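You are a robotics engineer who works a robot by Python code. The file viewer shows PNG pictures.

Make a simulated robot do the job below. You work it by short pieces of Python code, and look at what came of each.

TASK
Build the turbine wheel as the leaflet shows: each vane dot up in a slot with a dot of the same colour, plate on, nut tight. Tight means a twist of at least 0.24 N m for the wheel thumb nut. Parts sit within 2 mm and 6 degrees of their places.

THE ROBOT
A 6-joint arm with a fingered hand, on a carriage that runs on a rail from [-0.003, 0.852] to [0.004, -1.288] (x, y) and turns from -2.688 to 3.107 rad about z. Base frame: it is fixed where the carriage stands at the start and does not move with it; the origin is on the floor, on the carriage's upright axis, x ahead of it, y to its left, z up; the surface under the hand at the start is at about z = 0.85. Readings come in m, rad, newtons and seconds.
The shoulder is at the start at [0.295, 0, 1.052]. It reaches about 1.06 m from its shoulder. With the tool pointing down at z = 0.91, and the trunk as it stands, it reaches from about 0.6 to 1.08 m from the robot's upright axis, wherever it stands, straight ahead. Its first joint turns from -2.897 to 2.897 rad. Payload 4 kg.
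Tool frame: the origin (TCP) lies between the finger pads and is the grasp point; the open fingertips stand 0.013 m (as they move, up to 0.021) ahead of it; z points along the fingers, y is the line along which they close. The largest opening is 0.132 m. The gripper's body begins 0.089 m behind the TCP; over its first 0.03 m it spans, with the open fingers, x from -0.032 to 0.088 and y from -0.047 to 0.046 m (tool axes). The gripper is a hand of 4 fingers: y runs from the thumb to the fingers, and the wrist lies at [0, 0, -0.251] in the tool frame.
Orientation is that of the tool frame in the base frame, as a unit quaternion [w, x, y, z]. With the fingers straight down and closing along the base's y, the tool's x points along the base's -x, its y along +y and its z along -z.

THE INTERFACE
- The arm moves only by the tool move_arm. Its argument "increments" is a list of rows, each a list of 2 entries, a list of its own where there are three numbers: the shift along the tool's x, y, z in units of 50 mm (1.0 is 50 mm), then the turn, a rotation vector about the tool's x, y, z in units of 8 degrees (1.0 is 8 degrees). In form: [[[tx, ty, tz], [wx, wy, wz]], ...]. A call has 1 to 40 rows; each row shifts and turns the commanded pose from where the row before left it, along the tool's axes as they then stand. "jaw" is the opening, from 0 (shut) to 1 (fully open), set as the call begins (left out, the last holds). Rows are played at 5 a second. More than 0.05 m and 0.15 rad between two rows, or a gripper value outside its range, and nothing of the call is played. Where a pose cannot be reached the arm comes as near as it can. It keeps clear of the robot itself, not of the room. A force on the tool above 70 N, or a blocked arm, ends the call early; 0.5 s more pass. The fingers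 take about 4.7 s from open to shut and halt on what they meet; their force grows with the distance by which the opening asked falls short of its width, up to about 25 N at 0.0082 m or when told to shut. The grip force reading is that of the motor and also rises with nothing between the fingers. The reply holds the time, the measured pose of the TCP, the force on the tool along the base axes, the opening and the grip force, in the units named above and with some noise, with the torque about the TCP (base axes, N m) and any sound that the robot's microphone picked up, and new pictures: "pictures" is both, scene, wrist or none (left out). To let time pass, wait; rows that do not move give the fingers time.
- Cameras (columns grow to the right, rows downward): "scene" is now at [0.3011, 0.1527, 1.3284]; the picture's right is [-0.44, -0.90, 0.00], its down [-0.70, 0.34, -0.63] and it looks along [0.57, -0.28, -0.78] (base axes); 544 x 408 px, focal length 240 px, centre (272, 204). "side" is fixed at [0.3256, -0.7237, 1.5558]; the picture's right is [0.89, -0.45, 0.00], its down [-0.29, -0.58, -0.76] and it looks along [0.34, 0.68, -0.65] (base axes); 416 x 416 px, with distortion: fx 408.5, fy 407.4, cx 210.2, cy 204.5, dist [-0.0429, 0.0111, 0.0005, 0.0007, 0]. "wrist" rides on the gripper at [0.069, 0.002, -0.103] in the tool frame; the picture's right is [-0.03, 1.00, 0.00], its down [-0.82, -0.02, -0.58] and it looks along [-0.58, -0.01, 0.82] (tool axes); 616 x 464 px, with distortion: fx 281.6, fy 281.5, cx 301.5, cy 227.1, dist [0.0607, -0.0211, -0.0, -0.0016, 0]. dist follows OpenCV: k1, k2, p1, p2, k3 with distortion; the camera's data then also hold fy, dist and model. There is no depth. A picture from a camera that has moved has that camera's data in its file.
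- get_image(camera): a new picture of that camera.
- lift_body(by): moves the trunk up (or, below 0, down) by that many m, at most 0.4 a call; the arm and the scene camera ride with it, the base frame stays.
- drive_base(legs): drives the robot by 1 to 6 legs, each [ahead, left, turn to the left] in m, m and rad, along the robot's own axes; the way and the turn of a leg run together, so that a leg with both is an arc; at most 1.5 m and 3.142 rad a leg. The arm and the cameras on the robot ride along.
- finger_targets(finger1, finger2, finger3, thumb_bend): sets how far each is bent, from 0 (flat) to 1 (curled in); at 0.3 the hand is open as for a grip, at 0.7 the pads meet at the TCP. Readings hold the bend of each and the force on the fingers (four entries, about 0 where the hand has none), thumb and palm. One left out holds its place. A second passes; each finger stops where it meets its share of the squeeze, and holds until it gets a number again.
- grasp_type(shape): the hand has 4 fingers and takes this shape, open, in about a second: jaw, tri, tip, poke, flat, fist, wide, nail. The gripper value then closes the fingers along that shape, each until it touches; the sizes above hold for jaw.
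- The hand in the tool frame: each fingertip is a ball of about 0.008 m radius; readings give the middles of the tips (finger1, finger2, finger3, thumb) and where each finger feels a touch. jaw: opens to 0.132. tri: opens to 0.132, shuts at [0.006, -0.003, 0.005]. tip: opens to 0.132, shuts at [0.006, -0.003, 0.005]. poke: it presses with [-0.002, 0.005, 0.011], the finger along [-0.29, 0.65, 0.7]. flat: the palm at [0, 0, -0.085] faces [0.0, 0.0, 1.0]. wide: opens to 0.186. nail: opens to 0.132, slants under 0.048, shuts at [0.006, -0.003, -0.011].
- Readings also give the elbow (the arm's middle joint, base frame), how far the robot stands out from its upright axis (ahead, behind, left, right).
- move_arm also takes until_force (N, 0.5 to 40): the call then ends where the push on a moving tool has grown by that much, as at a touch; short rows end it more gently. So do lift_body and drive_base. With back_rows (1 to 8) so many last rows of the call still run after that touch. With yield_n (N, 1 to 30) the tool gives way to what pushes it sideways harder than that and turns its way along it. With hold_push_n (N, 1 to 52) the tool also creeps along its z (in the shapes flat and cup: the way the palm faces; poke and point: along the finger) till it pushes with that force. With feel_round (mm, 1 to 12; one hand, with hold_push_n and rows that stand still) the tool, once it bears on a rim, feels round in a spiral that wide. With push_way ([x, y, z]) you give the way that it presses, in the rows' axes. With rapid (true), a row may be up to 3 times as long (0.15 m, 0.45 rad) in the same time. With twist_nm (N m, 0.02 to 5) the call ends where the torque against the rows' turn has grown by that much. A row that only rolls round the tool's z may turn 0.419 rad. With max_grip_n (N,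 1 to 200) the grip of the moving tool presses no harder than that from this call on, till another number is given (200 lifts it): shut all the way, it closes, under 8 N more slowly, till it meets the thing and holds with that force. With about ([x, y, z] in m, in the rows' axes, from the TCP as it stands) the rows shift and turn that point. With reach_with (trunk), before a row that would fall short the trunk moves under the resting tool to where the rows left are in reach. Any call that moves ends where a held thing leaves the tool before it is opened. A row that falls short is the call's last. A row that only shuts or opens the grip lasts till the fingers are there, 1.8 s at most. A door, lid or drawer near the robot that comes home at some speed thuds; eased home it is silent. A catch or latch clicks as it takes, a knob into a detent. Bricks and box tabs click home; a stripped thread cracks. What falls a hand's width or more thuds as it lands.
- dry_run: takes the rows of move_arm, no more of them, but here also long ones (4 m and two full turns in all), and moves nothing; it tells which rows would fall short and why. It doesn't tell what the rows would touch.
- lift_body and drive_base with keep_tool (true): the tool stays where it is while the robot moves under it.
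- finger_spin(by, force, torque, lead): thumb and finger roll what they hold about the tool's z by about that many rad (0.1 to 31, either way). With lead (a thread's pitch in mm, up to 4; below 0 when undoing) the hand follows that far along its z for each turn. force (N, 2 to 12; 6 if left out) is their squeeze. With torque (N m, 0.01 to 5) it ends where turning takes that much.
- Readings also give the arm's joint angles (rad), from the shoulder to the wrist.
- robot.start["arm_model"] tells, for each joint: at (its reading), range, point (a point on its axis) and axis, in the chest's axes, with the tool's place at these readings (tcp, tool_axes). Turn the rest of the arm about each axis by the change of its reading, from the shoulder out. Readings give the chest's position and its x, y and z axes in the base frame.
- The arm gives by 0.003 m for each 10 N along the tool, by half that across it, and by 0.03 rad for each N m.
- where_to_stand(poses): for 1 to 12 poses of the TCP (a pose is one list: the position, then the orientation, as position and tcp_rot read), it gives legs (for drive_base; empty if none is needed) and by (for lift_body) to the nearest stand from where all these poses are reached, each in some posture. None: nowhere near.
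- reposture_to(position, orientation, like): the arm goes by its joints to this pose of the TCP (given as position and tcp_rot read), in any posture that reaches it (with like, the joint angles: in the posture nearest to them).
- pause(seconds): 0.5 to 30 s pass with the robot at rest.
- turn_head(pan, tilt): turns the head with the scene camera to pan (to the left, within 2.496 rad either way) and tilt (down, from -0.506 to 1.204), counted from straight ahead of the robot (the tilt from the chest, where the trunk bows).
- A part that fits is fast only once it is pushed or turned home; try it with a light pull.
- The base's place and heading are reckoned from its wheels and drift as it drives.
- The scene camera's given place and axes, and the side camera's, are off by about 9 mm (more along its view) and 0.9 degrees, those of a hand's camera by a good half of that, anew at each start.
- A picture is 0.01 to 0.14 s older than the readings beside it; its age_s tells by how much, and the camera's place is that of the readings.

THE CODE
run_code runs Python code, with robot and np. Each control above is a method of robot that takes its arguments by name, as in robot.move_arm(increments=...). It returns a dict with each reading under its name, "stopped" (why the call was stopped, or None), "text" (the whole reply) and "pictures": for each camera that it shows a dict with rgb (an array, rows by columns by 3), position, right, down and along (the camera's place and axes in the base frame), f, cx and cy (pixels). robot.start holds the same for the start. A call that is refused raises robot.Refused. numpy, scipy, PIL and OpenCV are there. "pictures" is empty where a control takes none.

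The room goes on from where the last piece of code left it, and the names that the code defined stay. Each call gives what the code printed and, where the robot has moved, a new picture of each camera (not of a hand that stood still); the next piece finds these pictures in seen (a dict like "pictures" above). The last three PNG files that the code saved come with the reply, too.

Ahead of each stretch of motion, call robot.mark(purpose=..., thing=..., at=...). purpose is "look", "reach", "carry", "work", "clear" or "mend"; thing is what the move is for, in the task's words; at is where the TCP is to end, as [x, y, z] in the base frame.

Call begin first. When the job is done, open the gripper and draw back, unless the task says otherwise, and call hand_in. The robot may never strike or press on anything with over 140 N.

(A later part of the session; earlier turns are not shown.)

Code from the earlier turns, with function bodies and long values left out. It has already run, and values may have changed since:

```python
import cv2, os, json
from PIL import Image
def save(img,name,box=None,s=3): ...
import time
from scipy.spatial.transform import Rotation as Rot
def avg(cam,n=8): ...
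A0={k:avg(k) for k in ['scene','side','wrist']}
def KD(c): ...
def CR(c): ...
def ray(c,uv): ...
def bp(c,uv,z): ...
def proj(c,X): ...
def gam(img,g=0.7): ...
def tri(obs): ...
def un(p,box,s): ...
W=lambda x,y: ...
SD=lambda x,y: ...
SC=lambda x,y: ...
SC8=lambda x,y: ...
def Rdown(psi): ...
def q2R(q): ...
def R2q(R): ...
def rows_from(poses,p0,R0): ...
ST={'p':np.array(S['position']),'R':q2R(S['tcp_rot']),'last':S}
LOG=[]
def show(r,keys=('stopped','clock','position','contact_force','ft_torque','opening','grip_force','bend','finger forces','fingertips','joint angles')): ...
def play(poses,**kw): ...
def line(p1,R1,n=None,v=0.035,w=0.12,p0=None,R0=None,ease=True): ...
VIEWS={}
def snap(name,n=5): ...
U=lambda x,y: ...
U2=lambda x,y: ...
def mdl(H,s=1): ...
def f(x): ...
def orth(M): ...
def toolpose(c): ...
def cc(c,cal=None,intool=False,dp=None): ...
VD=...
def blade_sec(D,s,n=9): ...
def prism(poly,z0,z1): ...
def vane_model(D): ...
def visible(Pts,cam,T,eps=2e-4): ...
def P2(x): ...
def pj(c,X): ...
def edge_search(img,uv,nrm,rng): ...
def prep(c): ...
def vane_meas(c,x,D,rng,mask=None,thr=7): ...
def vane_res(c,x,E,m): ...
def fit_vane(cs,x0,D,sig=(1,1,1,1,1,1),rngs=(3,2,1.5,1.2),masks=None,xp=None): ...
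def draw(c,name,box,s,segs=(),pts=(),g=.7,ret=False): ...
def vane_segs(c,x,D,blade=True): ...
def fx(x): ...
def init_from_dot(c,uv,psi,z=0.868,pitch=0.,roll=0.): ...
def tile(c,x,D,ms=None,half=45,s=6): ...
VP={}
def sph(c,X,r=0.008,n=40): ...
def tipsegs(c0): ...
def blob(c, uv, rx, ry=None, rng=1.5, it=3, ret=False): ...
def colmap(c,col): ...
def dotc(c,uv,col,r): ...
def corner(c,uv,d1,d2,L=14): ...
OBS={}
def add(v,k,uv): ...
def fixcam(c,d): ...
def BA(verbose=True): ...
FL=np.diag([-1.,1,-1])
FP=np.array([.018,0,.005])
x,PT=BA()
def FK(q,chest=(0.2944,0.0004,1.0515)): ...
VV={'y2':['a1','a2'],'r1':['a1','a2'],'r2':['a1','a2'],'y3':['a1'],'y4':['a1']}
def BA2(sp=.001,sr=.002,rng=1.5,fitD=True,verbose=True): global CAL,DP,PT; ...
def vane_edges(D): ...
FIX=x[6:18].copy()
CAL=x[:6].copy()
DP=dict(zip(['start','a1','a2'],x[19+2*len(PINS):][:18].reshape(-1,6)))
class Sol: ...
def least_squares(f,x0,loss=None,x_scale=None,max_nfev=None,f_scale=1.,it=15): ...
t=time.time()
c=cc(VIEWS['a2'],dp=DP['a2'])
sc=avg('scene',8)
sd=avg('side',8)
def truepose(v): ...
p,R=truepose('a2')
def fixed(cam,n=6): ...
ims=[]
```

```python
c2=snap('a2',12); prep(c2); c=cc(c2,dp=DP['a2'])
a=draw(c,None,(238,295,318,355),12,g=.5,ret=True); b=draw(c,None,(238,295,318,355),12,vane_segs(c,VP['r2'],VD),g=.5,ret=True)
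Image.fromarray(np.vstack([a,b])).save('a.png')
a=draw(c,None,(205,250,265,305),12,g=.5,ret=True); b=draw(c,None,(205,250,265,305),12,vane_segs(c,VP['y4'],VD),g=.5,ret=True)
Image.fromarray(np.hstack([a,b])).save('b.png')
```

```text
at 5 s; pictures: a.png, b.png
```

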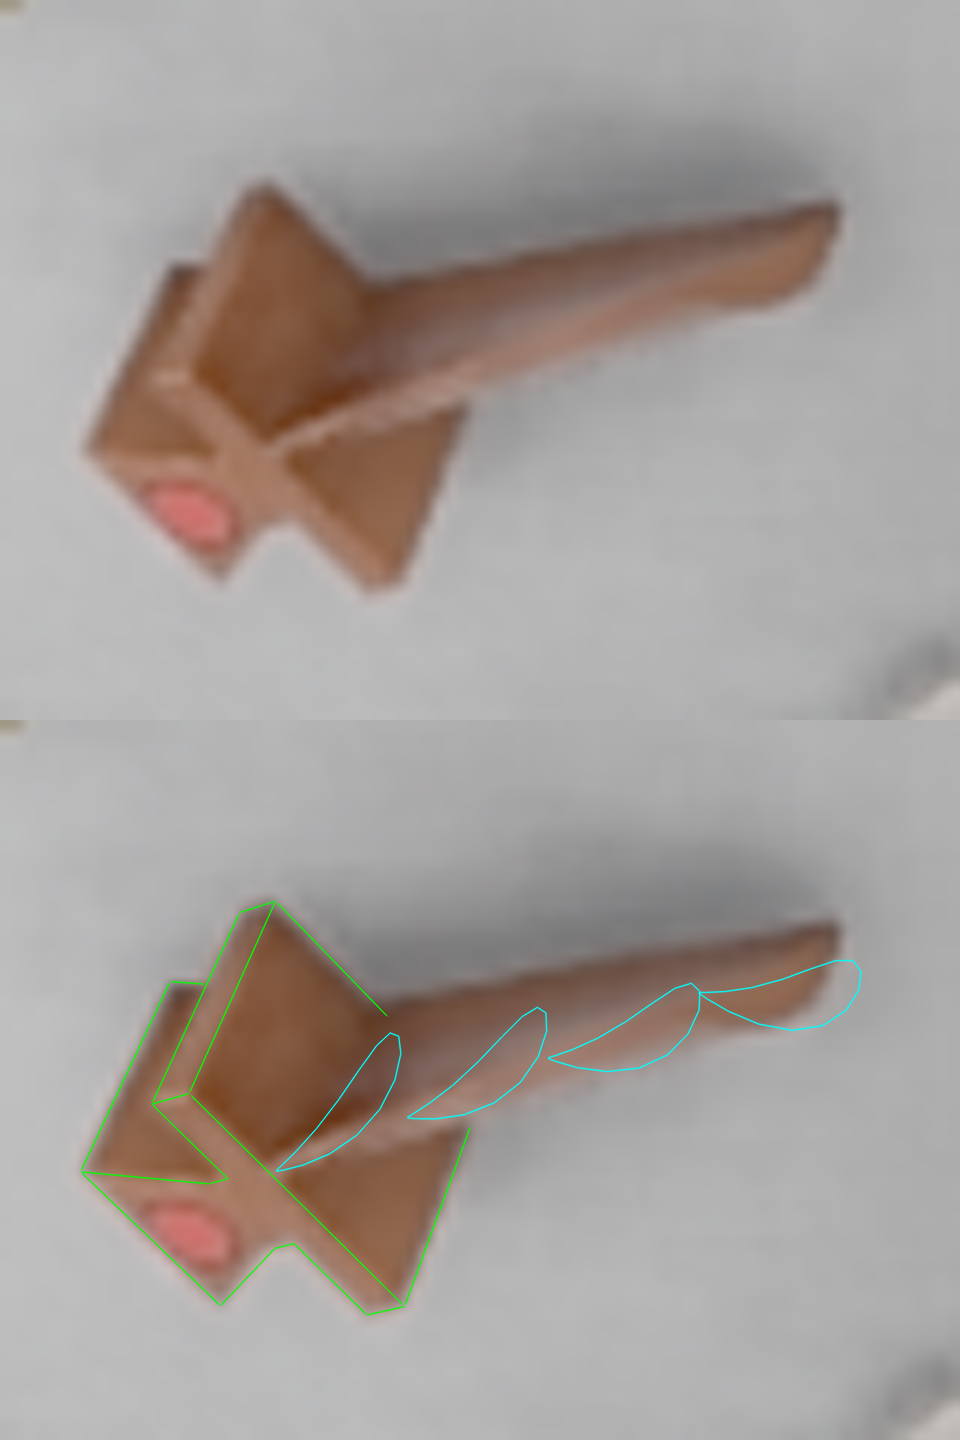

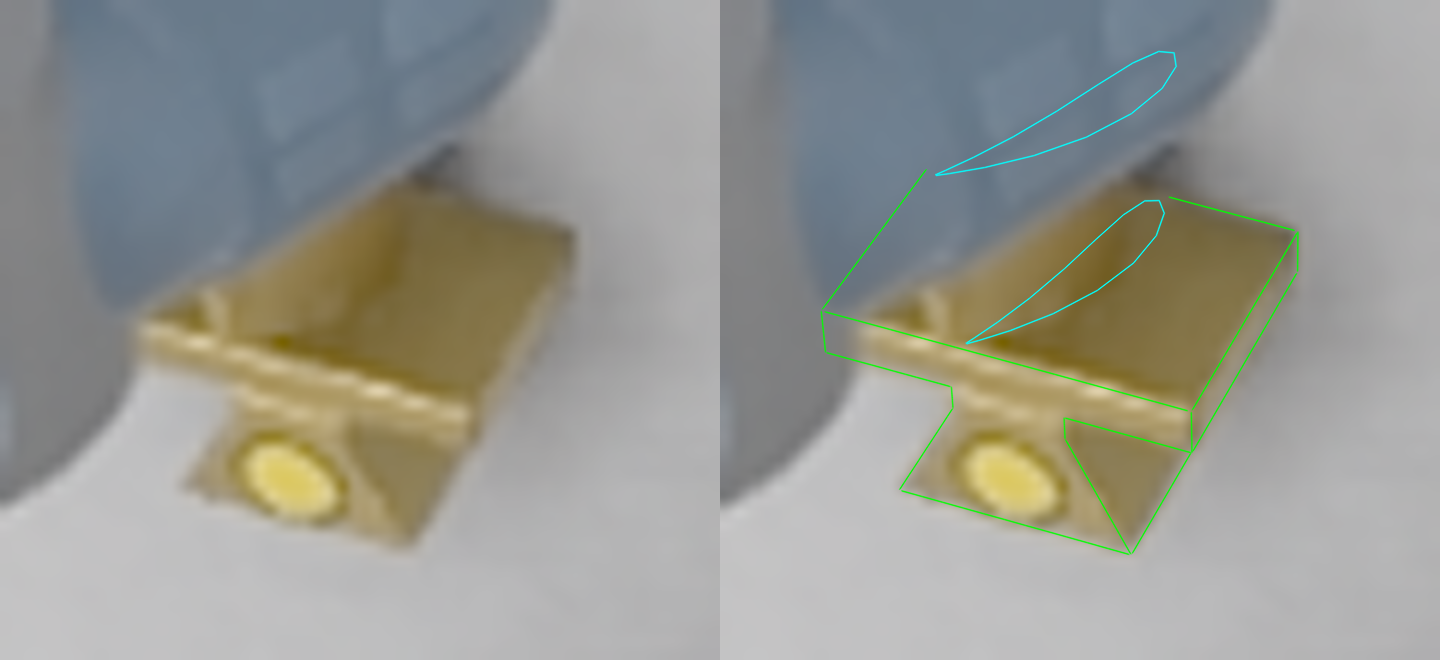

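```python
def blade_sec(D,s,n=9):
    ch=D['c0']+(D['c1']-D['c0'])*s; a=np.radians(D['a0']+(D['a1']-D['a0'])*s)
    u=0.5-0.5*np.cos(np.linspace(0,np.pi,n))  # 0: upper (thick) edge
    t=D['th']*ch*5*(0.2969*np.sqrt(u)-0.126*u-0.3516*u**2+0.2843*u**3-0.1015*u**4); m=-D['cam']*ch*(4*u*(1-u)-.5)
    cz=-np.r_[(u-.5)*ch,((u-.5)*ch)[::-1][:-1]]; cy=np.r_[m+t,(m-t)[::-1][:-1]]
    y=cy*np.cos(a)+cz*np.sin(a)+D['yo']+D['y1']*s; z=-cy*np.sin(a)+cz*np.cos(a)-D['H']/2+D['zo']+D['z1']*s
    return np.c_[np.full(len(y),D['tp']+s*D['Lb']),y,z]
VD.update(c0=17.,c1=19.,a0=12.,a1=38.,cam=.14,th=.15,yo=1.5,y1=0.,zo=0.,z1=0.,Lb=42.)
BK=['c0','c1','a0','a1','cam','th','yo','y1','zo','z1','Lb']
sets=[('r1','a2'),('y2','a2'),('r2','a2'),('r1','a1'),('y2','a1'),('r2','a1'),('y3','a1'),('y4','a1')]
def secuv(c,x,D,s):
    p,R=P2(x); return pj(c,blade_sec(D,s,17)/1000@R.T+p)
for rng in (3,2,1.5):
    MS=[]
    for k,v in sets:
        c=cc(VIEWS[v],dp=DP[v]); x=VP[k]; ax=secuv(c,x,VD,1).mean(0)-secuv(c,x,VD,0).mean(0); ax/=np.linalg.norm(ax); nn=np.array([ax[1],-ax[0]])
        L=[(s,sg*nn) for s in np.linspace(.3,.9,6) for sg in(1,-1)]+[(1,ax*np.cos(a)+nn*np.sin(a)) for a in np.linspace(-.9,.9,5)]
        for s,n in L:
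            if s<1:
                for j in range(2):
                    a=secuv(c,x,VD,s-.05);b=secuv(c,x,VD,s+.05); d=b[(b@n).argmax()]-a[(a@n).argmax()]; m=np.array([d[1],-d[0]])/np.linalg.norm(d); n=m*np.sign(m@n)
            u=secuv(c,x,VD,s); u=u[(u@n).argmax()]; t,g=edge_search(prep(c),u[None],n[None],rng)
            if g[0]>8: MS.append((c,x,s,n,(u+n*t[0])@n))
    b0=np.array([VD[k] for k in BK])
    def f(b):
        D=dict(VD);D.update(zip(BK,b)); return np.r_[[((secuv(c,x,D,s)@n).max()-d)/.3 for c,x,s,n,d in MS],(b-b0)/[3,3,10,10,.1,.1,3,3,2,2,3]]
    s=least_squares(f,b0,loss='soft_l1'); VD.update(zip(BK,s.x)); print({k:round(float(VD[k]),2) for k in BK},np.sqrt((s.fun**2).mean())*.3)
tl=[tile(cc(VIEWS[v],dp=DP[v]),VP[k],VD,half=60,s=4) for k,v in sets]
Image.fromarray(np.vstack([np.hstack(tl[:4]),np.hstack(tl[4:])])).save('a.png')
im=np.full((600,1500,3),255,np.uint8)
for i,s in enumerate([0,.2,.8]):
    b=blade_sec(VD,s,30); f=lambda y,z:np.c_[250+500*i+np.array(y)*15,150-np.array(z)*15].astype(np.int32)
    cv2.fillPoly(im,[f(b[:,1],b[:,2])],(180,100,30)); cv2.polylines(im,[f([-12.6,12.6,12.6,-12.6],[0,0,-17,-17])],True,(0,0,0))
Image.fromarray(im).save('b.png')
```

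```text
{'c0': 18.77, 'c1': 21.8, 'a0': 15.24, 'a1': 38.63, 'cam': 0.21, 'th': 0.0, 'yo': 0.63, 'y1': -0.44, 'zo': 0.6, 'z1': 0.44, 'Lb': 41.04} 0.7325637291238736
{'c0': 19.15, 'c1': 22.01, 'a0': 14.42, 'a1': 39.27, 'cam': 0.27, 'th': -0.13, 'yo': -0.21, 'y1': 0.02, 'zo': 0.74, 'z1': 0.79, 'Lb': 41.22} 1.3451086739927087
{'c0': 18.37, 'c1': 22.61, 'a0': 15.61, 'a1': 38.04, 'cam': 0.32, 'th': -0.06, 'yo': -0.47, 'y1': -0.27, 'zo': 0.72, 'z1': 1.25, 'Lb': 40.66} 0.3933182578483663
at 5 s; pictures: a.png, b.png
```

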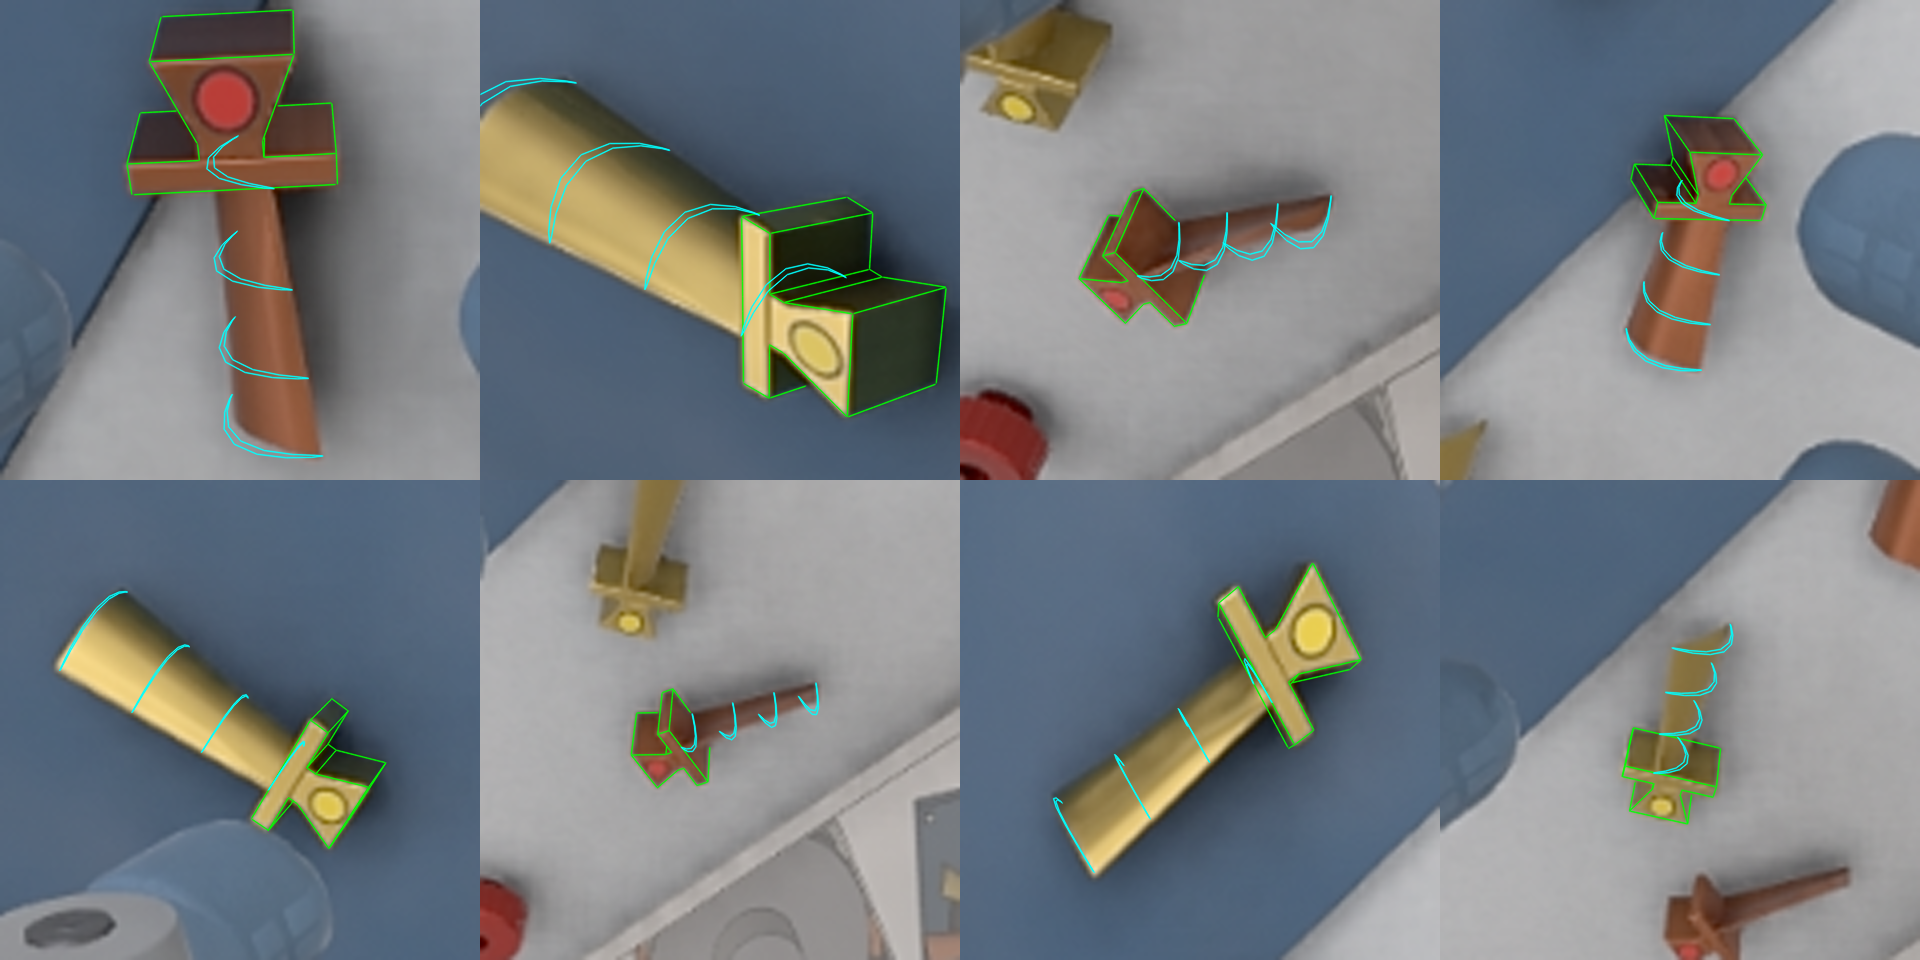

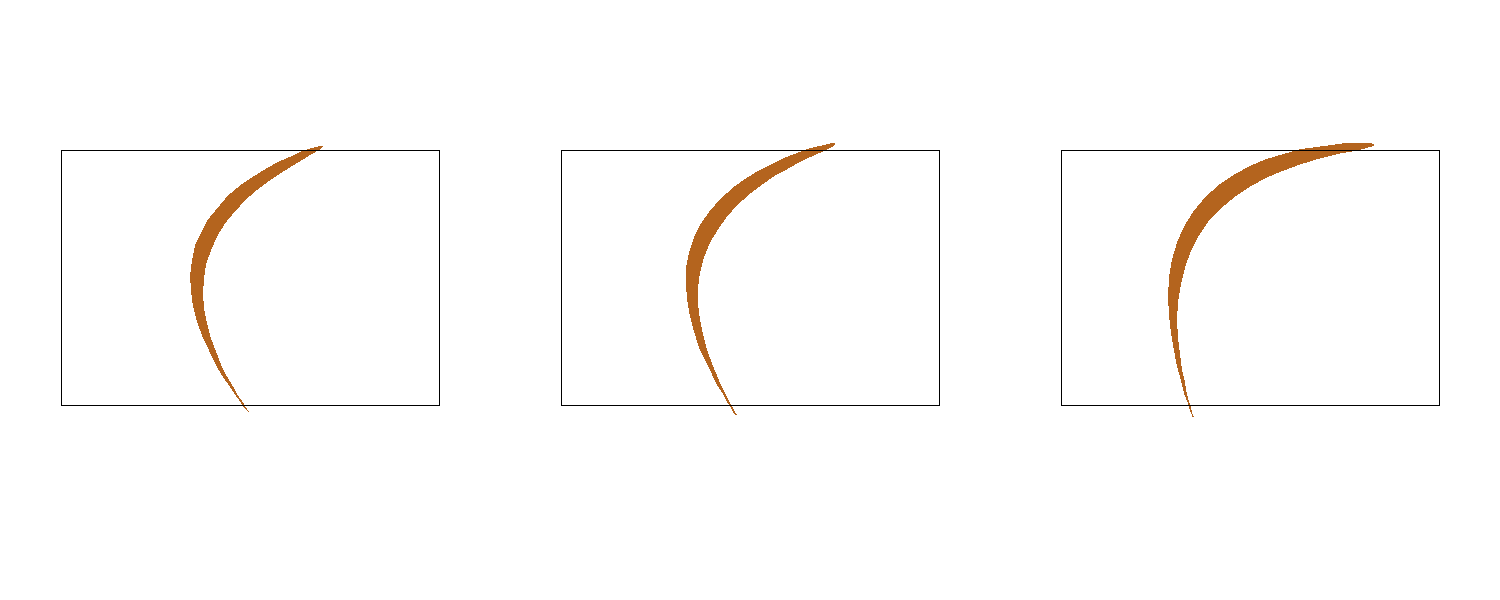

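```python
VD.update(c0=17.5,c1=20.5,a0=15.,a1=38.,cam=.15,th=.1,yo=1.2,y1=0.,zo=0.3,z1=0.3,Lb=41.)
GP=np.array([.0019,0,-.0035])
p,R=P2(VP['r1']); Rt=Rot.from_euler('ZYX',[VP['r1'][3],0,np.radians(-14.5)]).as_matrix()@FL
g=p+R@GP-Rt@FP; print(g)
robot.mark(purpose='reach',thing='first red-dot vane',at=g.tolist())
r=play(line(g,Rt,n=5),jaw=0.255); show(r)
c=snap('a3')
def intool(x,p,R):
    a,A=P2(x); return np.r_[FL@R.T@(a-p),Rot.from_matrix(FL@R.T@A).as_euler('ZYX')]
def hcam(c):  # camera in the 'hand' frame: tool frame flipped so that x is along the blade and z is up
    d=cc(c,intool=True); d['position']=FL@d['position']; d['right'],d['down'],d['along']=(FL@CR(d)).T; return d
def fmask(c,op):
    def m(uv,X):
        ok=np.ones(len(X),bool); cam=hcam(c)['position']
        for sy in(1,-1):
            for t in(0,.4,.8):
                ce=np.array([-.018,sy*(op/2+.008+.015*t),-.005+.017*t]); d=X-cam; L=np.linalg.norm(d,axis=1); d/=L[:,None]; s=(ce-cam)@d.T
                ok&=~((np.linalg.norm(cam+d*s[:,None]-ce,axis=1)<.0095)&(s<L+.001))
        return ok
    return m
prep(c); h=hcam(c); x,ms,inf=fit_vane([h],intool(VP['r1'],ST['p'],ST['R']),VD,rngs=(4,3,2,1.5),masks=[fmask(c,r['opening'])])
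print(fx(x),inf,'grip point rel. to tips',1000*(P2(x)[0]+P2(x)[1]@GP-FL@FP))
draw(h,'a.png',(190,110,400,290),6,vane_segs(h,x,VD)+tipsegs(c),[(ms[0]['uv'],(255,0,255))])
```

```text
[0.8332 0.1605 0.8722]
stopped : None
clock : 6.8
position : [0.8354, 0.1602, 0.8717]
contact_force : [-0.6, -0.4, 0.1]
ft_torque : [0.01, -0.01, 0.01]
opening : 0.0321
grip_force : 0.1
bend : [0.6, 0.6, 0.6, 0.61]
finger forces : [0.1, 0.0, 0.0, 0.1, 0.0, 0.0]
fingertips : [[0.018, 0.0238, 0.0049], [-0.0177, 0.0245, 0.005], [-0.0181, -0.0245, 0.0047], [0.0184, -0.0236, 0.006]]
joint angles : [-0.319, 0.74, 0.0, 1.566, -0.079, 1.079, -0.243]
psi -55.15 z axis [-0.2032 -0.1403 -0.969 ]
[-0.0203 -0.0004 -0.0029  1.3     5.3    -0.6   ] {'n': 250, 'rms': np.float64(0.2807884294405217), 'sd': array([0.0465, 0.0205, 0.1169, 0.0879, 0.0961, 0.1463])} grip point rel. to tips [-0.7411 -0.3601 -1.551 ]
at 7 s; pictures: scene, wrist, side, a.png
```

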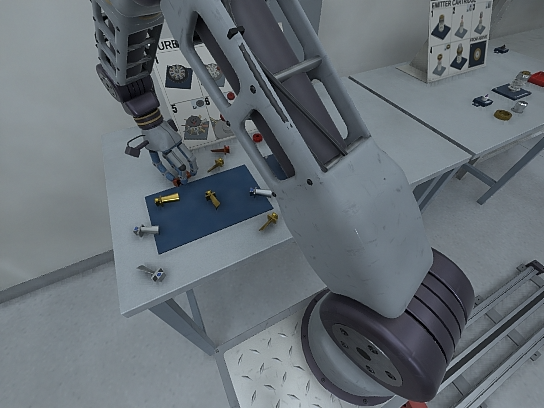

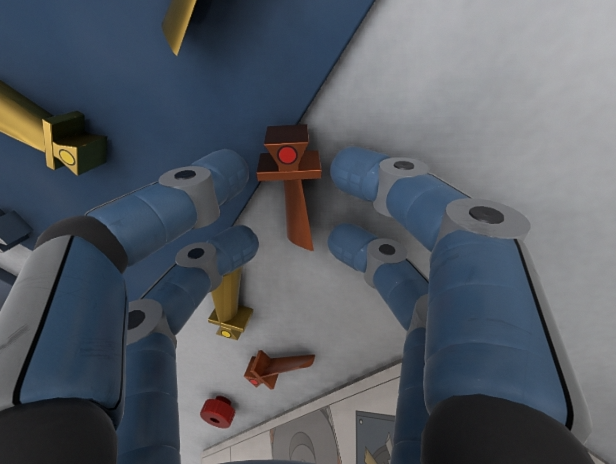

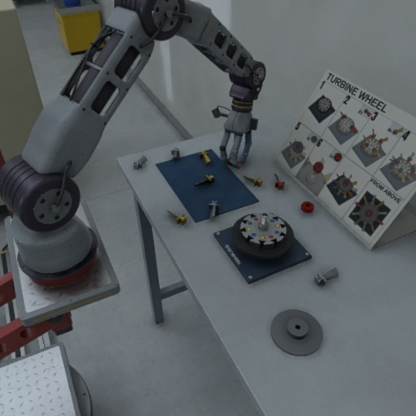

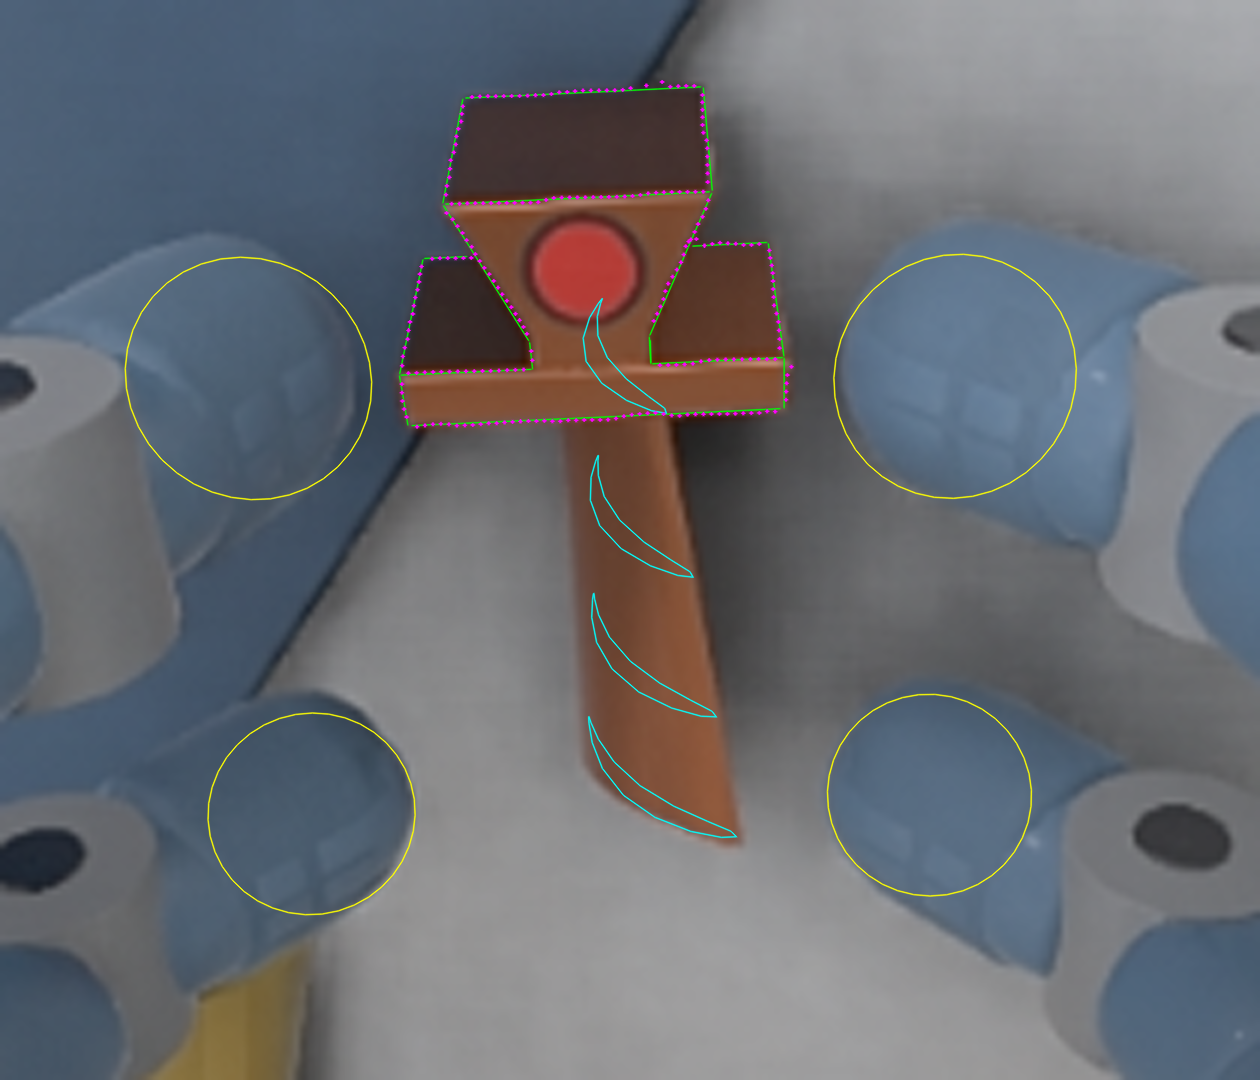

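```python
def addview(v,dots,vanes=(),pins=True):
    c0=VIEWS[v]; prep(c0); tp,tR=toolpose(c0); fp,fR=FK(c0['read']['joint angles'],c0['read']['chest position'])
    DP[v]=np.r_[fp-tp,Rot.from_matrix(fR@tR.T).as_rotvec()]; c=cc(c0,dp=DP[v])
    for k in dots:
        u=pj(c,PT[k])[0]; rad=281*.0046/((PT[k]-c['position'])@c['along']); col=k[1] if k[0]=='h' else k[0]; add(v,k,dotc(c0,u,col,rad)); print(k,u.round(1),(OBS[k][v]-u).round(2))
    for k in vanes: VV.setdefault(k,[]).append(v)
addview('a3',['r1','y4','r2'],['r1','y2','y4','r2'])
add('a3','y2',blob(VIEWS['a3'],(66.5,156),6.5,6.5,it=5))
BA2(verbose=False);BA2()
def cmp(v,i):
    p,R,r=LOG[i]; fp,fR=FK(r['joint angles'],r['chest position']); tp,tR=toolpose(VIEWS[v]); bp_,bR=truepose(v); rv=lambda A:(1000*Rot.from_matrix(A@R.T).as_rotvec()).round(1); mm=lambda a:(1000*(a-p)).round(1)
    print(v,'read',mm(r['position']),rv(q2R(r['tcp_rot'])),'fk',mm(fp),rv(fR),'cam',mm(tp),rv(tR),'BA',mm(bp_),rv(bR))
for i,v in enumerate(['a1','a2','a3']): cmp(v,i)
c=VIEWS['a3'];h=hcam(c); x,ms,inf=fit_vane([h],x,VD,masks=[fmask(c,.032)])
print(fx(x),inf,'grip point rel. to tips',1000*(P2(x)[0]+P2(x)[1]@GP-FL@FP))
```

```text
r1 [289.3 157.8] [-2.37 -3.15]
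y4 [226.2 336.6] [-0.68 -3.07]
r2 [254.2 384.6] [-0.64 -3.15]
start 14 rms 0.11 {}
a1 8 rms 0.07 {}
a2 5 rms 0.12 {}
a3 4 rms 0.05 {}
side 21 rms 0.15 {}
scene 22 rms 0.3 {'y1': [-0.6, -0.7], 'y2': [0.6, -0.3], 'stud': [-0.2, -1.3]}
pins a1 0.0489 -0.0143 [ 0.06  0.05 -0.04 -0.03  0.03 -0.01] link 0.0224
pins start 0.0683 -0.0182 [-0.01 -0.   -0.01  0.  ] link 0.0238
pins a2 0.0412 -0.013 [-0.   -0.04 -0.01 -0.   -0.01  0.03] link 0.0223
y2 a1 61 0.31 [   0.7296    0.113     0.8712 -174.5       0.4       0.8   ]
y2 a2 239 0.33 [   0.7296    0.113     0.8712 -174.5       0.4       0.8   ]
y2 a3 305 0.34 [   0.7296    0.113     0.8712 -174.5       0.4       0.8   ]
r1 a1 107 0.22 [  0.8218   0.1763   0.8708 -55.2      5.4    -15.    ]
r1 a2 194 0.27 [  0.8218   0.1763   0.8708 -55.2      5.4    -15.    ]
r1 a3 250 0.24 [  0.8218   0.1763   0.8708 -55.2      5.4    -15.    ]
r2 a1 60 0.3 [ 0.8978  0.0097  0.8682 69.5     0.1    -0.2   ]
r2 a2 104 0.18 [ 0.8978  0.0097  0.8682 69.5     0.1    -0.2   ]
r2 a3 115 0.24 [ 0.8978  0.0097  0.8682 69.5     0.1    -0.2   ]
y3 a1 82 0.24 [   0.7686    0.2327    0.8726 -100.4      -1.        8.1   ]
y4 a1 62 0.32 [  0.848    0.0489   0.8678 117.5      1.5     -0.3   ]
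y4 a3 101 0.25 [  0.848    0.0489   0.8678 117.5      1.5     -0.3   ]
cal [-0.0029  0.0039  0.0027 -0.0043  0.0015 -0.0033] sd [0.0009 0.0002 0.0032 0.0012 0.002  0.001 ] xp 0.01019334679011886
{'Lr': 11.48, 'wb': 8.2, 'wn': 3.79, 'ln': 2.0, 'tp': 3.84, 'wp': 12.63, 'H': 17.07, 'xd': 6.97}
{'start': [0.8, 0.1, 0.3, 0.1, -0.1, 1.3], 'a1': [-0.7, 0.7, 0.1, -0.3, -0.1, 0.6], 'a2': [0.4, -2.0, -0.4, 0.3, 0.6, -0.7], 'a3': [-0.3, 0.2, -0.0, 0.1, -1.8, -0.4]}
a1 read [ 0.4 -0.2  0.2] [-0.3  4.5  1.4] fk [-0.1  0.3 -0.4] [-0.5  6.6  4.5] cam [ 1.2 -0.9  0. ] [-0.9  6.4  3.8] BA [ 0.4 -0.3  0.1] [-1.2  6.4  4.4]
a2 read [ 1.6 -0.2 -0.2] [ 1.9 -1.   1.4] fk [0.3 0.5 0. ] [ 2.5 -1.2 -0.3] cam [0.7 1.5 1. ] [ 0.2 -0.4 -0.2] BA [ 1.1 -0.5  0.6] [ 0.5  0.2 -0.9]
a3 read [ 2.2 -0.3 -0.5] [ 2.8 -2.4  1.2] fk [-0.5 -0.8 -0.6] [ 2.  -0.2  0.7] cam [ 1.4 -0.7  1.1] [ 1.9 -1.6  0.8] BA [ 1.1 -0.5  1.1] [ 2.  -3.4  0.4]
[-0.0204 -0.0004 -0.0028  1.2     5.2    -0.6   ] {'n': 247, 'rms': np.float64(0.22221474906674182), 'sd': array([0.0461, 0.02  , 0.1152, 0.0869, 0.0962, 0.1424])} grip point rel. to tips [-0.8314 -0.3637 -1.4975]
at 7 s; pictures: none, as the robot has not moved
```

```python
def hshift(d): return ST['p']+ST['R']@FL@np.array(d)/1000
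g=hshift([-.8,-.3,-1.1])
r=play([(g,ST['R'])]*4,jaw=0.15); print(r['text'])
def inhand(name,x0,n=4,pic=True,rngs=(4,3,2,1.5)):
    c=snap(name,n); prep(c); h=hcam(c); x,ms,inf=fit_vane([h],x0,VD,rngs=rngs,masks=[fmask(c,ST['last']['opening'])])
    e=1000*(P2(x)[0]+P2(x)[1]@GP-FL@FP); print('in hand',fx(x),'n',inf['n'],'rms',round(inf['rms'],2),'grip pt',e.round(2))
    if pic: draw(h,'a.png',(190,100,400,280),5,vane_segs(h,x,VD,False),[(ms[0]['uv'],(255,0,255))])
    return x,e
XH,e=inhand('a4',x)
```

```text
clock: 8.1
position: [0.8333, 0.1602, 0.8725]
tcp_rot: [-0.057, 0.46, 0.879, -0.111]
contact_force: [0.3, 0.0, 0.7]
mean force: [0.05, 0.09, 0.51]
ft_torque: [-0.03, -0.02, 0.02]
opening: 0.0174
grip_force: 2.9
shape: tip
bend: [0.65, 0.71, 0.71, 0.65]
finger forces: [5.9, 0.5, 0.0, 0.0, 4.6, 0.1]
fingertips: [[0.0189, 0.0168, 0.0041], [-0.0182, 0.0077, 0.0014], [-0.0173, -0.0066, 0.002], [0.0189, -0.0163, 0.0053]]
touch: [[0.0192, 0.0139, 0.0041], [-0.0172, 0.0026, 0.0059], -, [0.017, -0.0098, 0.005]]
joint angles: [-0.321, 0.738, 0.0, 1.569, -0.079, 1.075, -0.241]
elbow: [0.5976, 0.0964, 1.3374]
joints allow a turn about the tool's z of: [3.142, -2.618]
trunk travel left (down, up): [-0.367, 0.261]
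robot x, y, heading: [0.0011, -0.0011, 0.001]
stands out: [0.945, 0.3, 1.082, 1.519]
chest position: [0.2943, 0.0004, 1.0515]
chest axes: [[1.0, 0.0, 0.0], [0.0, 1.0, 0.0], [0.0, 0.0, 1.0]]
head pan, tilt: [-0.457, 0.887]
in hand [-0.022  -0.0003  0.0003  5.6    -1.2    -0.4   ] n 72 rms 0.55 grip pt [-2.07 -0.16  1.87]
at 8 s; pictures: scene, wrist, side, a.png
```

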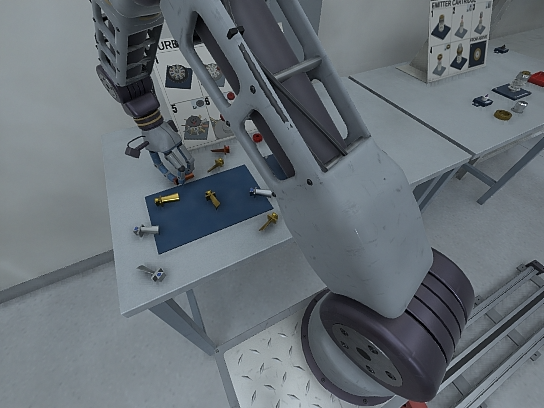

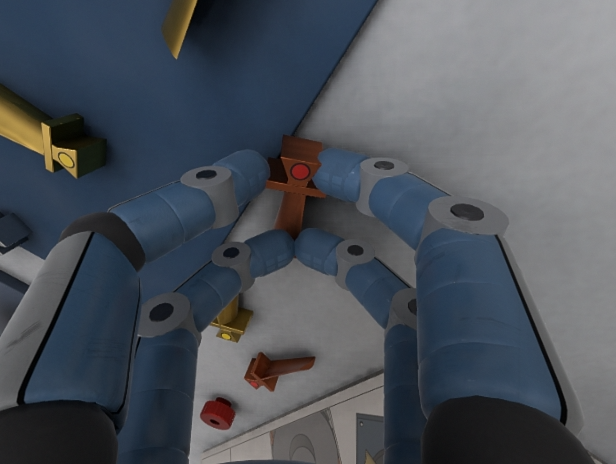

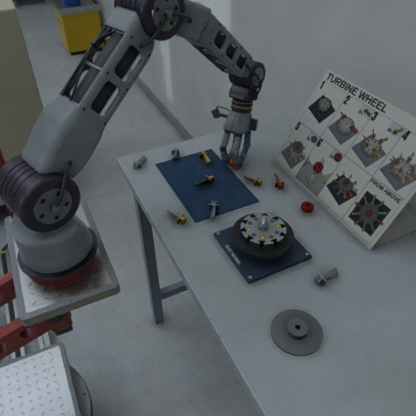

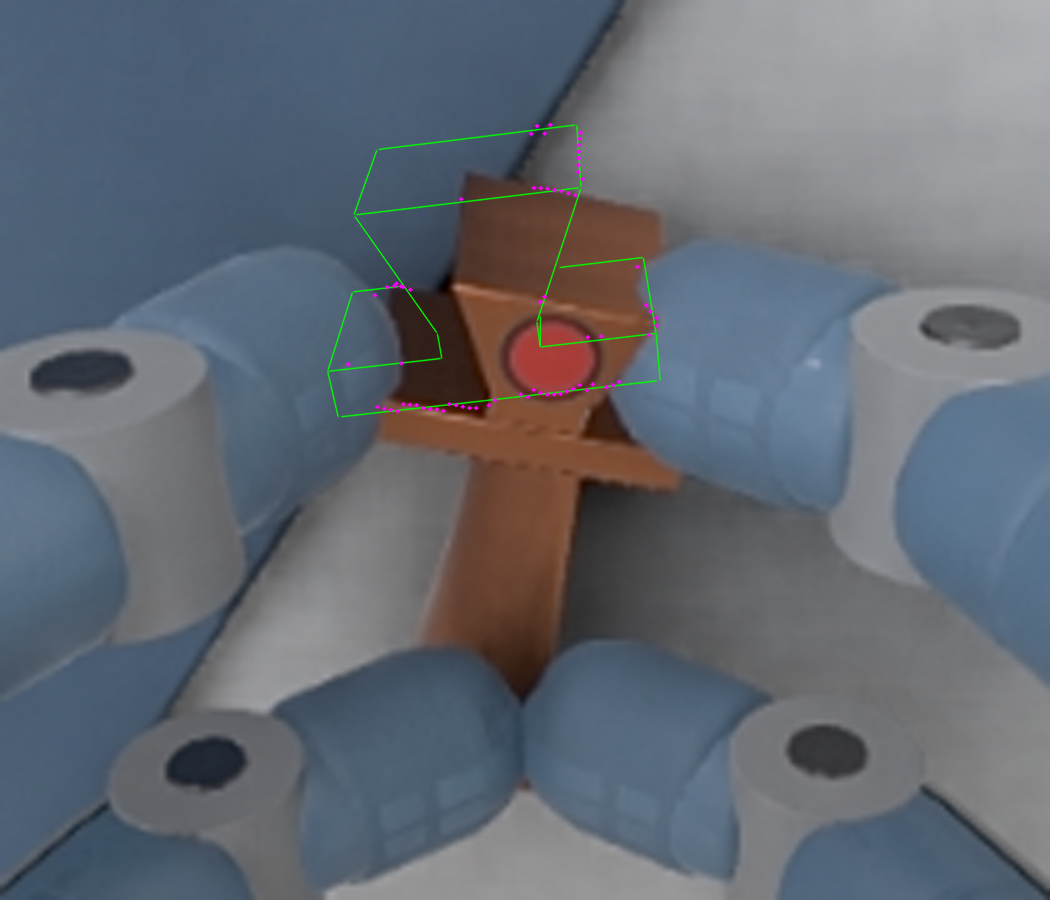

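```python
c=VIEWS['a4'];h=hcam(c)
U=lambda x,y:un((x,y),(190,100),5)
ob=np.array([U(452,283),U(466,172),U(660,214),U(552,358),U(380,441),U(676,490),U(492,420),U(583,433)])
md=np.array([[-11.48,-8.2,0],[-11.48,-8.2,-17.07],[-11.48,8.2,-17.07],[-7,0,0],[3.84,-12.63,0],[3.84,12.63,0],[0,-3.8,0],[0,3.8,0]])/1000
s=least_squares(lambda y:(pj(h,md@P2(y)[1].T+y[:3])-ob).ravel(),x)
x4,ms,inf=fit_vane([h],s.x,VD,rngs=(2,1.5),masks=[fmask(c,.0174)]); print(fx(x4),inf)
p,R=P2(x4)
for t in r['fingertips']+[[0.0192, 0.0139, 0.0041], [-0.0172, 0.0026, 0.0059],[0.017, -0.0098, 0.005]]: print((1000*R.T@(FL@t-p)).round(1))
draw(h,'a.png',(190,100,400,300),5,vane_segs(h,x4,VD)+tipsegs(c),[(pj(h,FL@[-.018,0.0005,.0017]),(255,0,0))])
# knuckle cylinder of finger1 in view a2
c=VIEWS['a2'];t=cc(c,intool=True); an=np.linspace(0,2*np.pi,60)
def circ(x,y,z,rr,an): return np.c_[np.full(len(an),x),y+rr*np.cos(an),z+rr*np.sin(an)]
segs=[];pts=[]
for xc,sy,a_top,a_bot in [(.018,1,(-150,190),(185,235)),(-.018,1,(-150,190),(185,215)),(-.018,-1,(-10,330),(-35,-5))]:
    y=np.array([xc+.0095,xc-.0095,.0075])
    a1=np.radians(np.linspace(*a_top,40));a2=np.radians(np.linspace(*a_bot,12))
    F=lambda y,dr=0:pj(t,np.r_[circ(y[0],sy*.0412,-.013,y[2]+dr,a1),circ(y[1],sy*.0412,-.013,y[2]+dr,a2)])
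    for rng in(4,3,2,1.5):
        u=F(y); d=pj(t,np.r_[circ(y[0],sy*.0412,-.013,y[2],a1+.01),circ(y[1],sy*.0412,-.013,y[2],a2+.01)])-u; n=np.c_[d[:,1],-d[:,0]]; n/=np.linalg.norm(n,axis=1)[:,None]
        tt,g=edge_search(prep(c),u,n,rng); m=u+n*tt[:,None]
        y=least_squares(lambda y:((F(y)-m)*n).sum(1)*np.minimum(g/15,1)/.3,y,loss='cauchy').x
    print(xc,y,'centre',y[:2].mean()); pts.append((m,(255,0,255))); segs+=[(pj(t,circ(y[i],sy*.0412,-.013,y[2],an)),(0,255,0)) for i in(0,1)]
draw(c,'b.png',(150,130,450,300),5,segs,pts)
```

```text
[ -0.0151   0.0026  -0.0008 -13.6      9.3     -1.9   ] {'n': 200, 'rms': np.float64(0.3368896626901708), 'sd': array([0.063 , 0.0274, 0.1405, 0.1524, 0.1062, 0.1971])}
[-6.4 13.1 -4. ]
[30.9 12.7  4.9]
[33.4 -1.4  4.2]
[  1.5 -19.1  -5. ]
[-6.  10.2 -4. ]
[31.8  7.6  0.3]
[  1.8 -12.3  -4.4]
0.018 [0.0279 0.0093 0.0078] centre 0.018570024513415526
-0.018 [-0.0081 -0.0269  0.0078] centre -0.017472375345861192
-0.018 [-0.0081 -0.0235  0.0078] centre -0.015762928984536725
at 8 s; pictures: a.png, b.png
```

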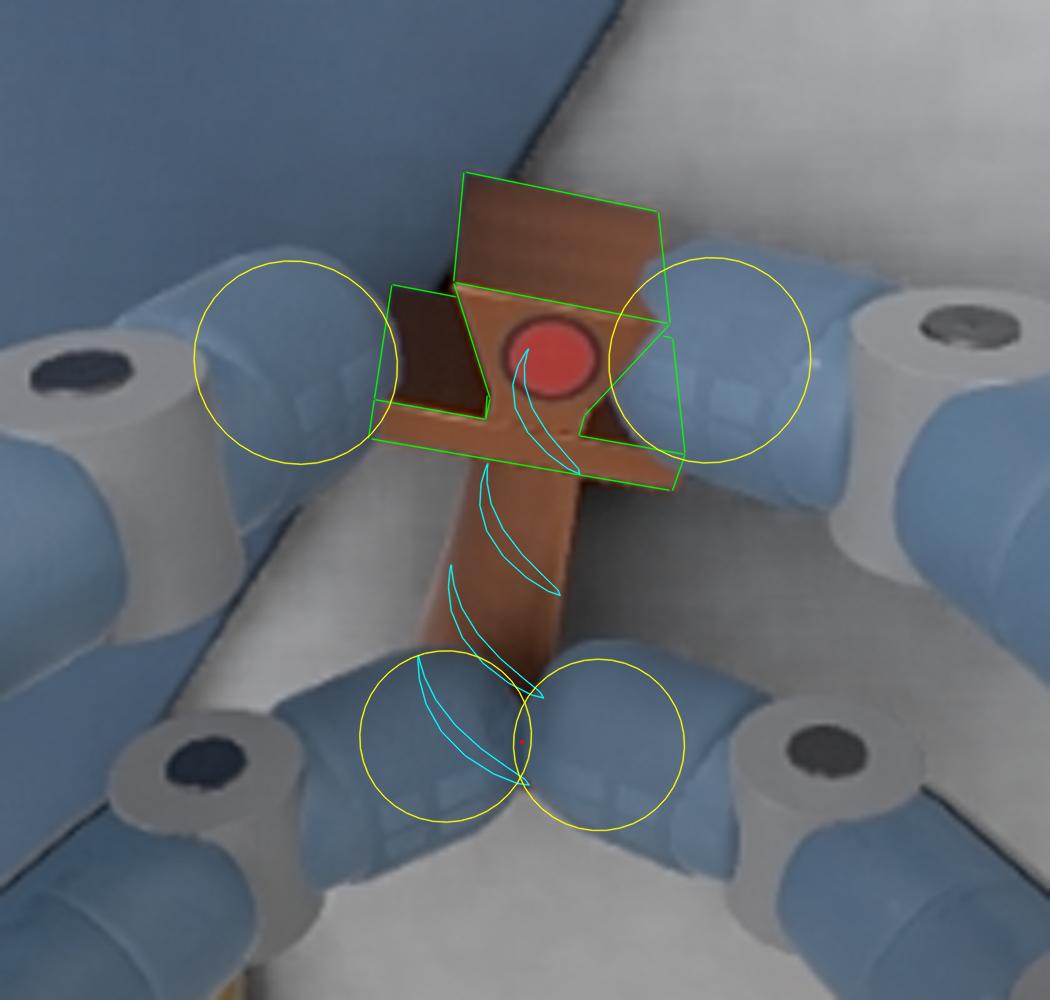

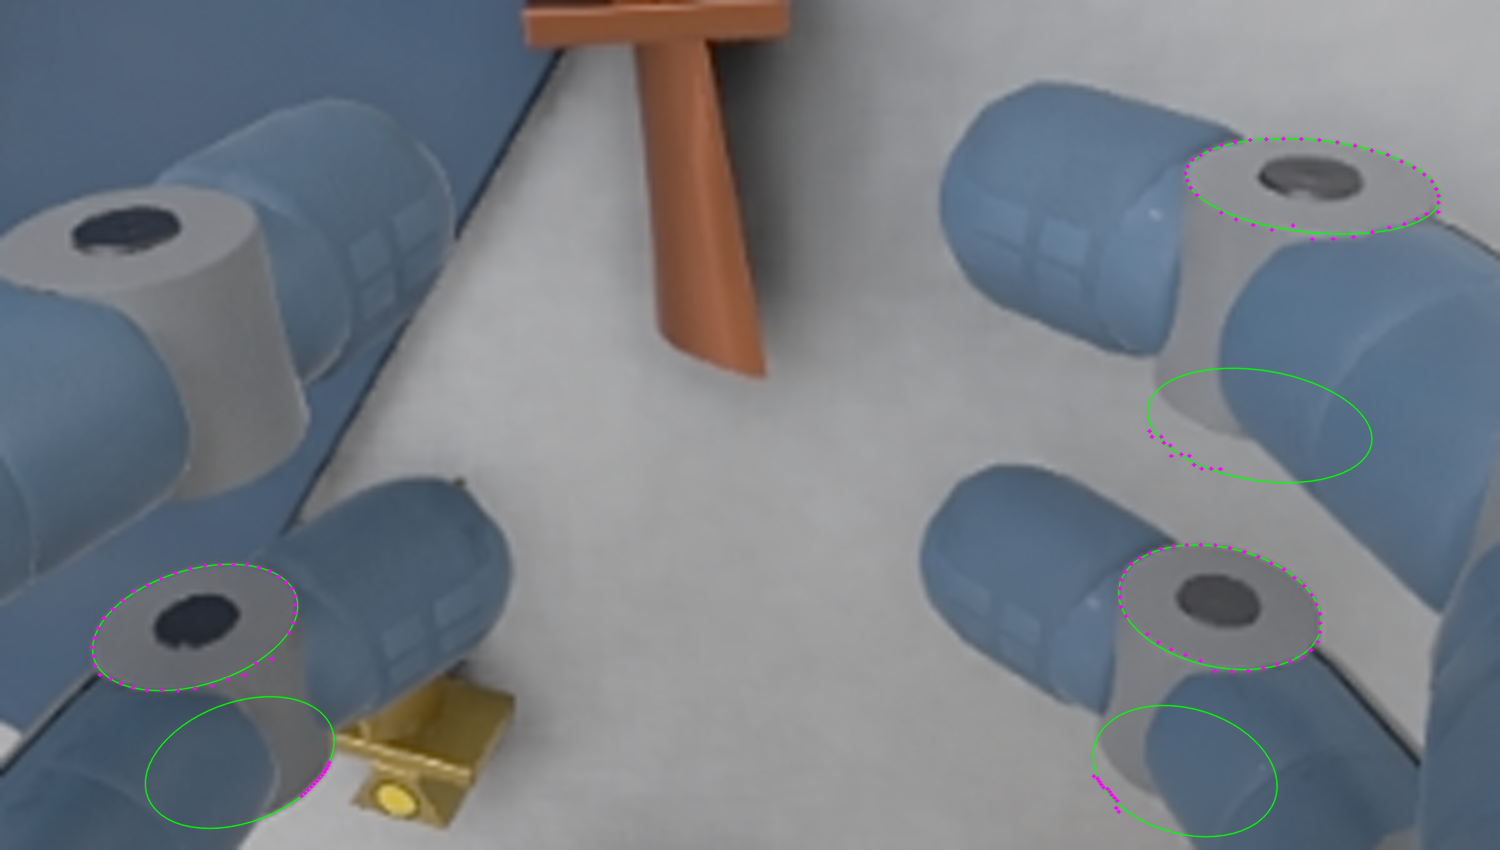

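```python
segs=[];pts=[]
for xc,sy,a_top,a_bot in [(.018,1,(-150,190),(195,250)),(-.018,1,(-150,190),(195,235)),(-.018,-1,(-10,330),(-50,-15))]:
    y=np.array([xc+.0099,xc-.0055,.0078])
    a1=np.radians(np.linspace(*a_top,40));a2=np.radians(np.linspace(*a_bot,12))
    F=lambda y,dr=0:pj(t,np.r_[circ(y[0],sy*.0412,-.013,y[2]+dr,a1),circ(y[1],sy*.0412,-.013,y[2]+dr,a2)])
    for rng in(3,2,1.5):
        u=F(y); d=pj(t,np.r_[circ(y[0],sy*.0412,-.013,y[2],a1+.01),circ(y[1],sy*.0412,-.013,y[2],a2+.01)])-u; n=np.c_[d[:,1],-d[:,0]]; n/=np.linalg.norm(n,axis=1)[:,None]
        tt,g=edge_search(prep(c),u,n,rng); m=u+n*tt[:,None]
        y=least_squares(lambda y:((F(y)-m)*n).sum(1)*np.minimum(g/15,1)/.3,y,loss='cauchy').x
    print(xc,y,'centre',y[:2].mean())
# finger axis from the two silhouette lines of the distal link (finger1, finger2, finger3), view a2
Ub=lambda x,y:np.array(un((x,y),(150,130),5))
def edge_line(c,a,b):
    q=a+(b-a)*np.linspace(0,1,12)[:,None]; d=(b-a)/np.linalg.norm(b-a); n=np.tile([d[1],-d[0]],(12,1)); tt,g=edge_search(prep(c),q,n,2.5); q=q+n*tt[:,None]; m=q.mean(0); return m,np.linalg.svd(q-m)[2][0]
SL=[([.018,.0278,.005],edge_line(c,Ub(1075,84),Ub(1200,120)),edge_line(c,Ub(1010,316),Ub(1110,350))),
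([-.018,.0278,.005],edge_line(c,Ub(1055,474),Ub(1150,525)),edge_line(c,Ub(965,640),Ub(1045,692))),
([-.018,-.0278,.005],edge_line(c,Ub(390,484),Ub(320,515)),edge_line(c,Ub(470,642),Ub(375,700)))]
for dz in(0,.001,.002,.003,.004):
    t2=cc(c,CAL+[-.0022,0,dz,0,0,0],True); o=[]
    for X,l1,l2 in SL:
        ds=[]
        for m,d in(l1,l2):
            a,b=ray(t2,[m-d*10,m+d*10]); n=np.cross(a,b); ds.append(abs(n@(X-t2['position']))/np.linalg.norm(n)*1000)
        o.append(np.round(ds,1))
    print(dz,o,(pj(t2,[-.018,0.0005,.0017])[0]-[190,100]+.5)*5)
```

```text
0.018 [0.0279 0.0124 0.0078] centre 0.02011845429303725
-0.018 [-0.0081 -0.0235  0.0078] centre -0.015796291042200337
-0.018 [-0.0081 -0.0235  0.0077] centre -0.015758119408741916
0 [array([8.1, 9.9]), array([ 8.4, 10. ]), array([8.1, 9.7])] [521.1948 723.9687]
0.001 [array([8.4, 9.5]), array([8.8, 9.5]), array([8.5, 9.2])] [520.9941 730.7392]
0.002 [array([8.7, 9.1]), array([9.2, 9. ]), array([8.9, 8.7])] [520.7907 737.5961]
0.003 [array([8.9, 8.8]), array([9.6, 8.5]), array([9.3, 8.2])] [520.5844 744.5411]
0.004 [array([9.2, 8.4]), array([10.,  8.]), array([9.7, 7.8])] [520.3752 751.5759]
at 8 s; pictures: none, as the robot has not moved
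```

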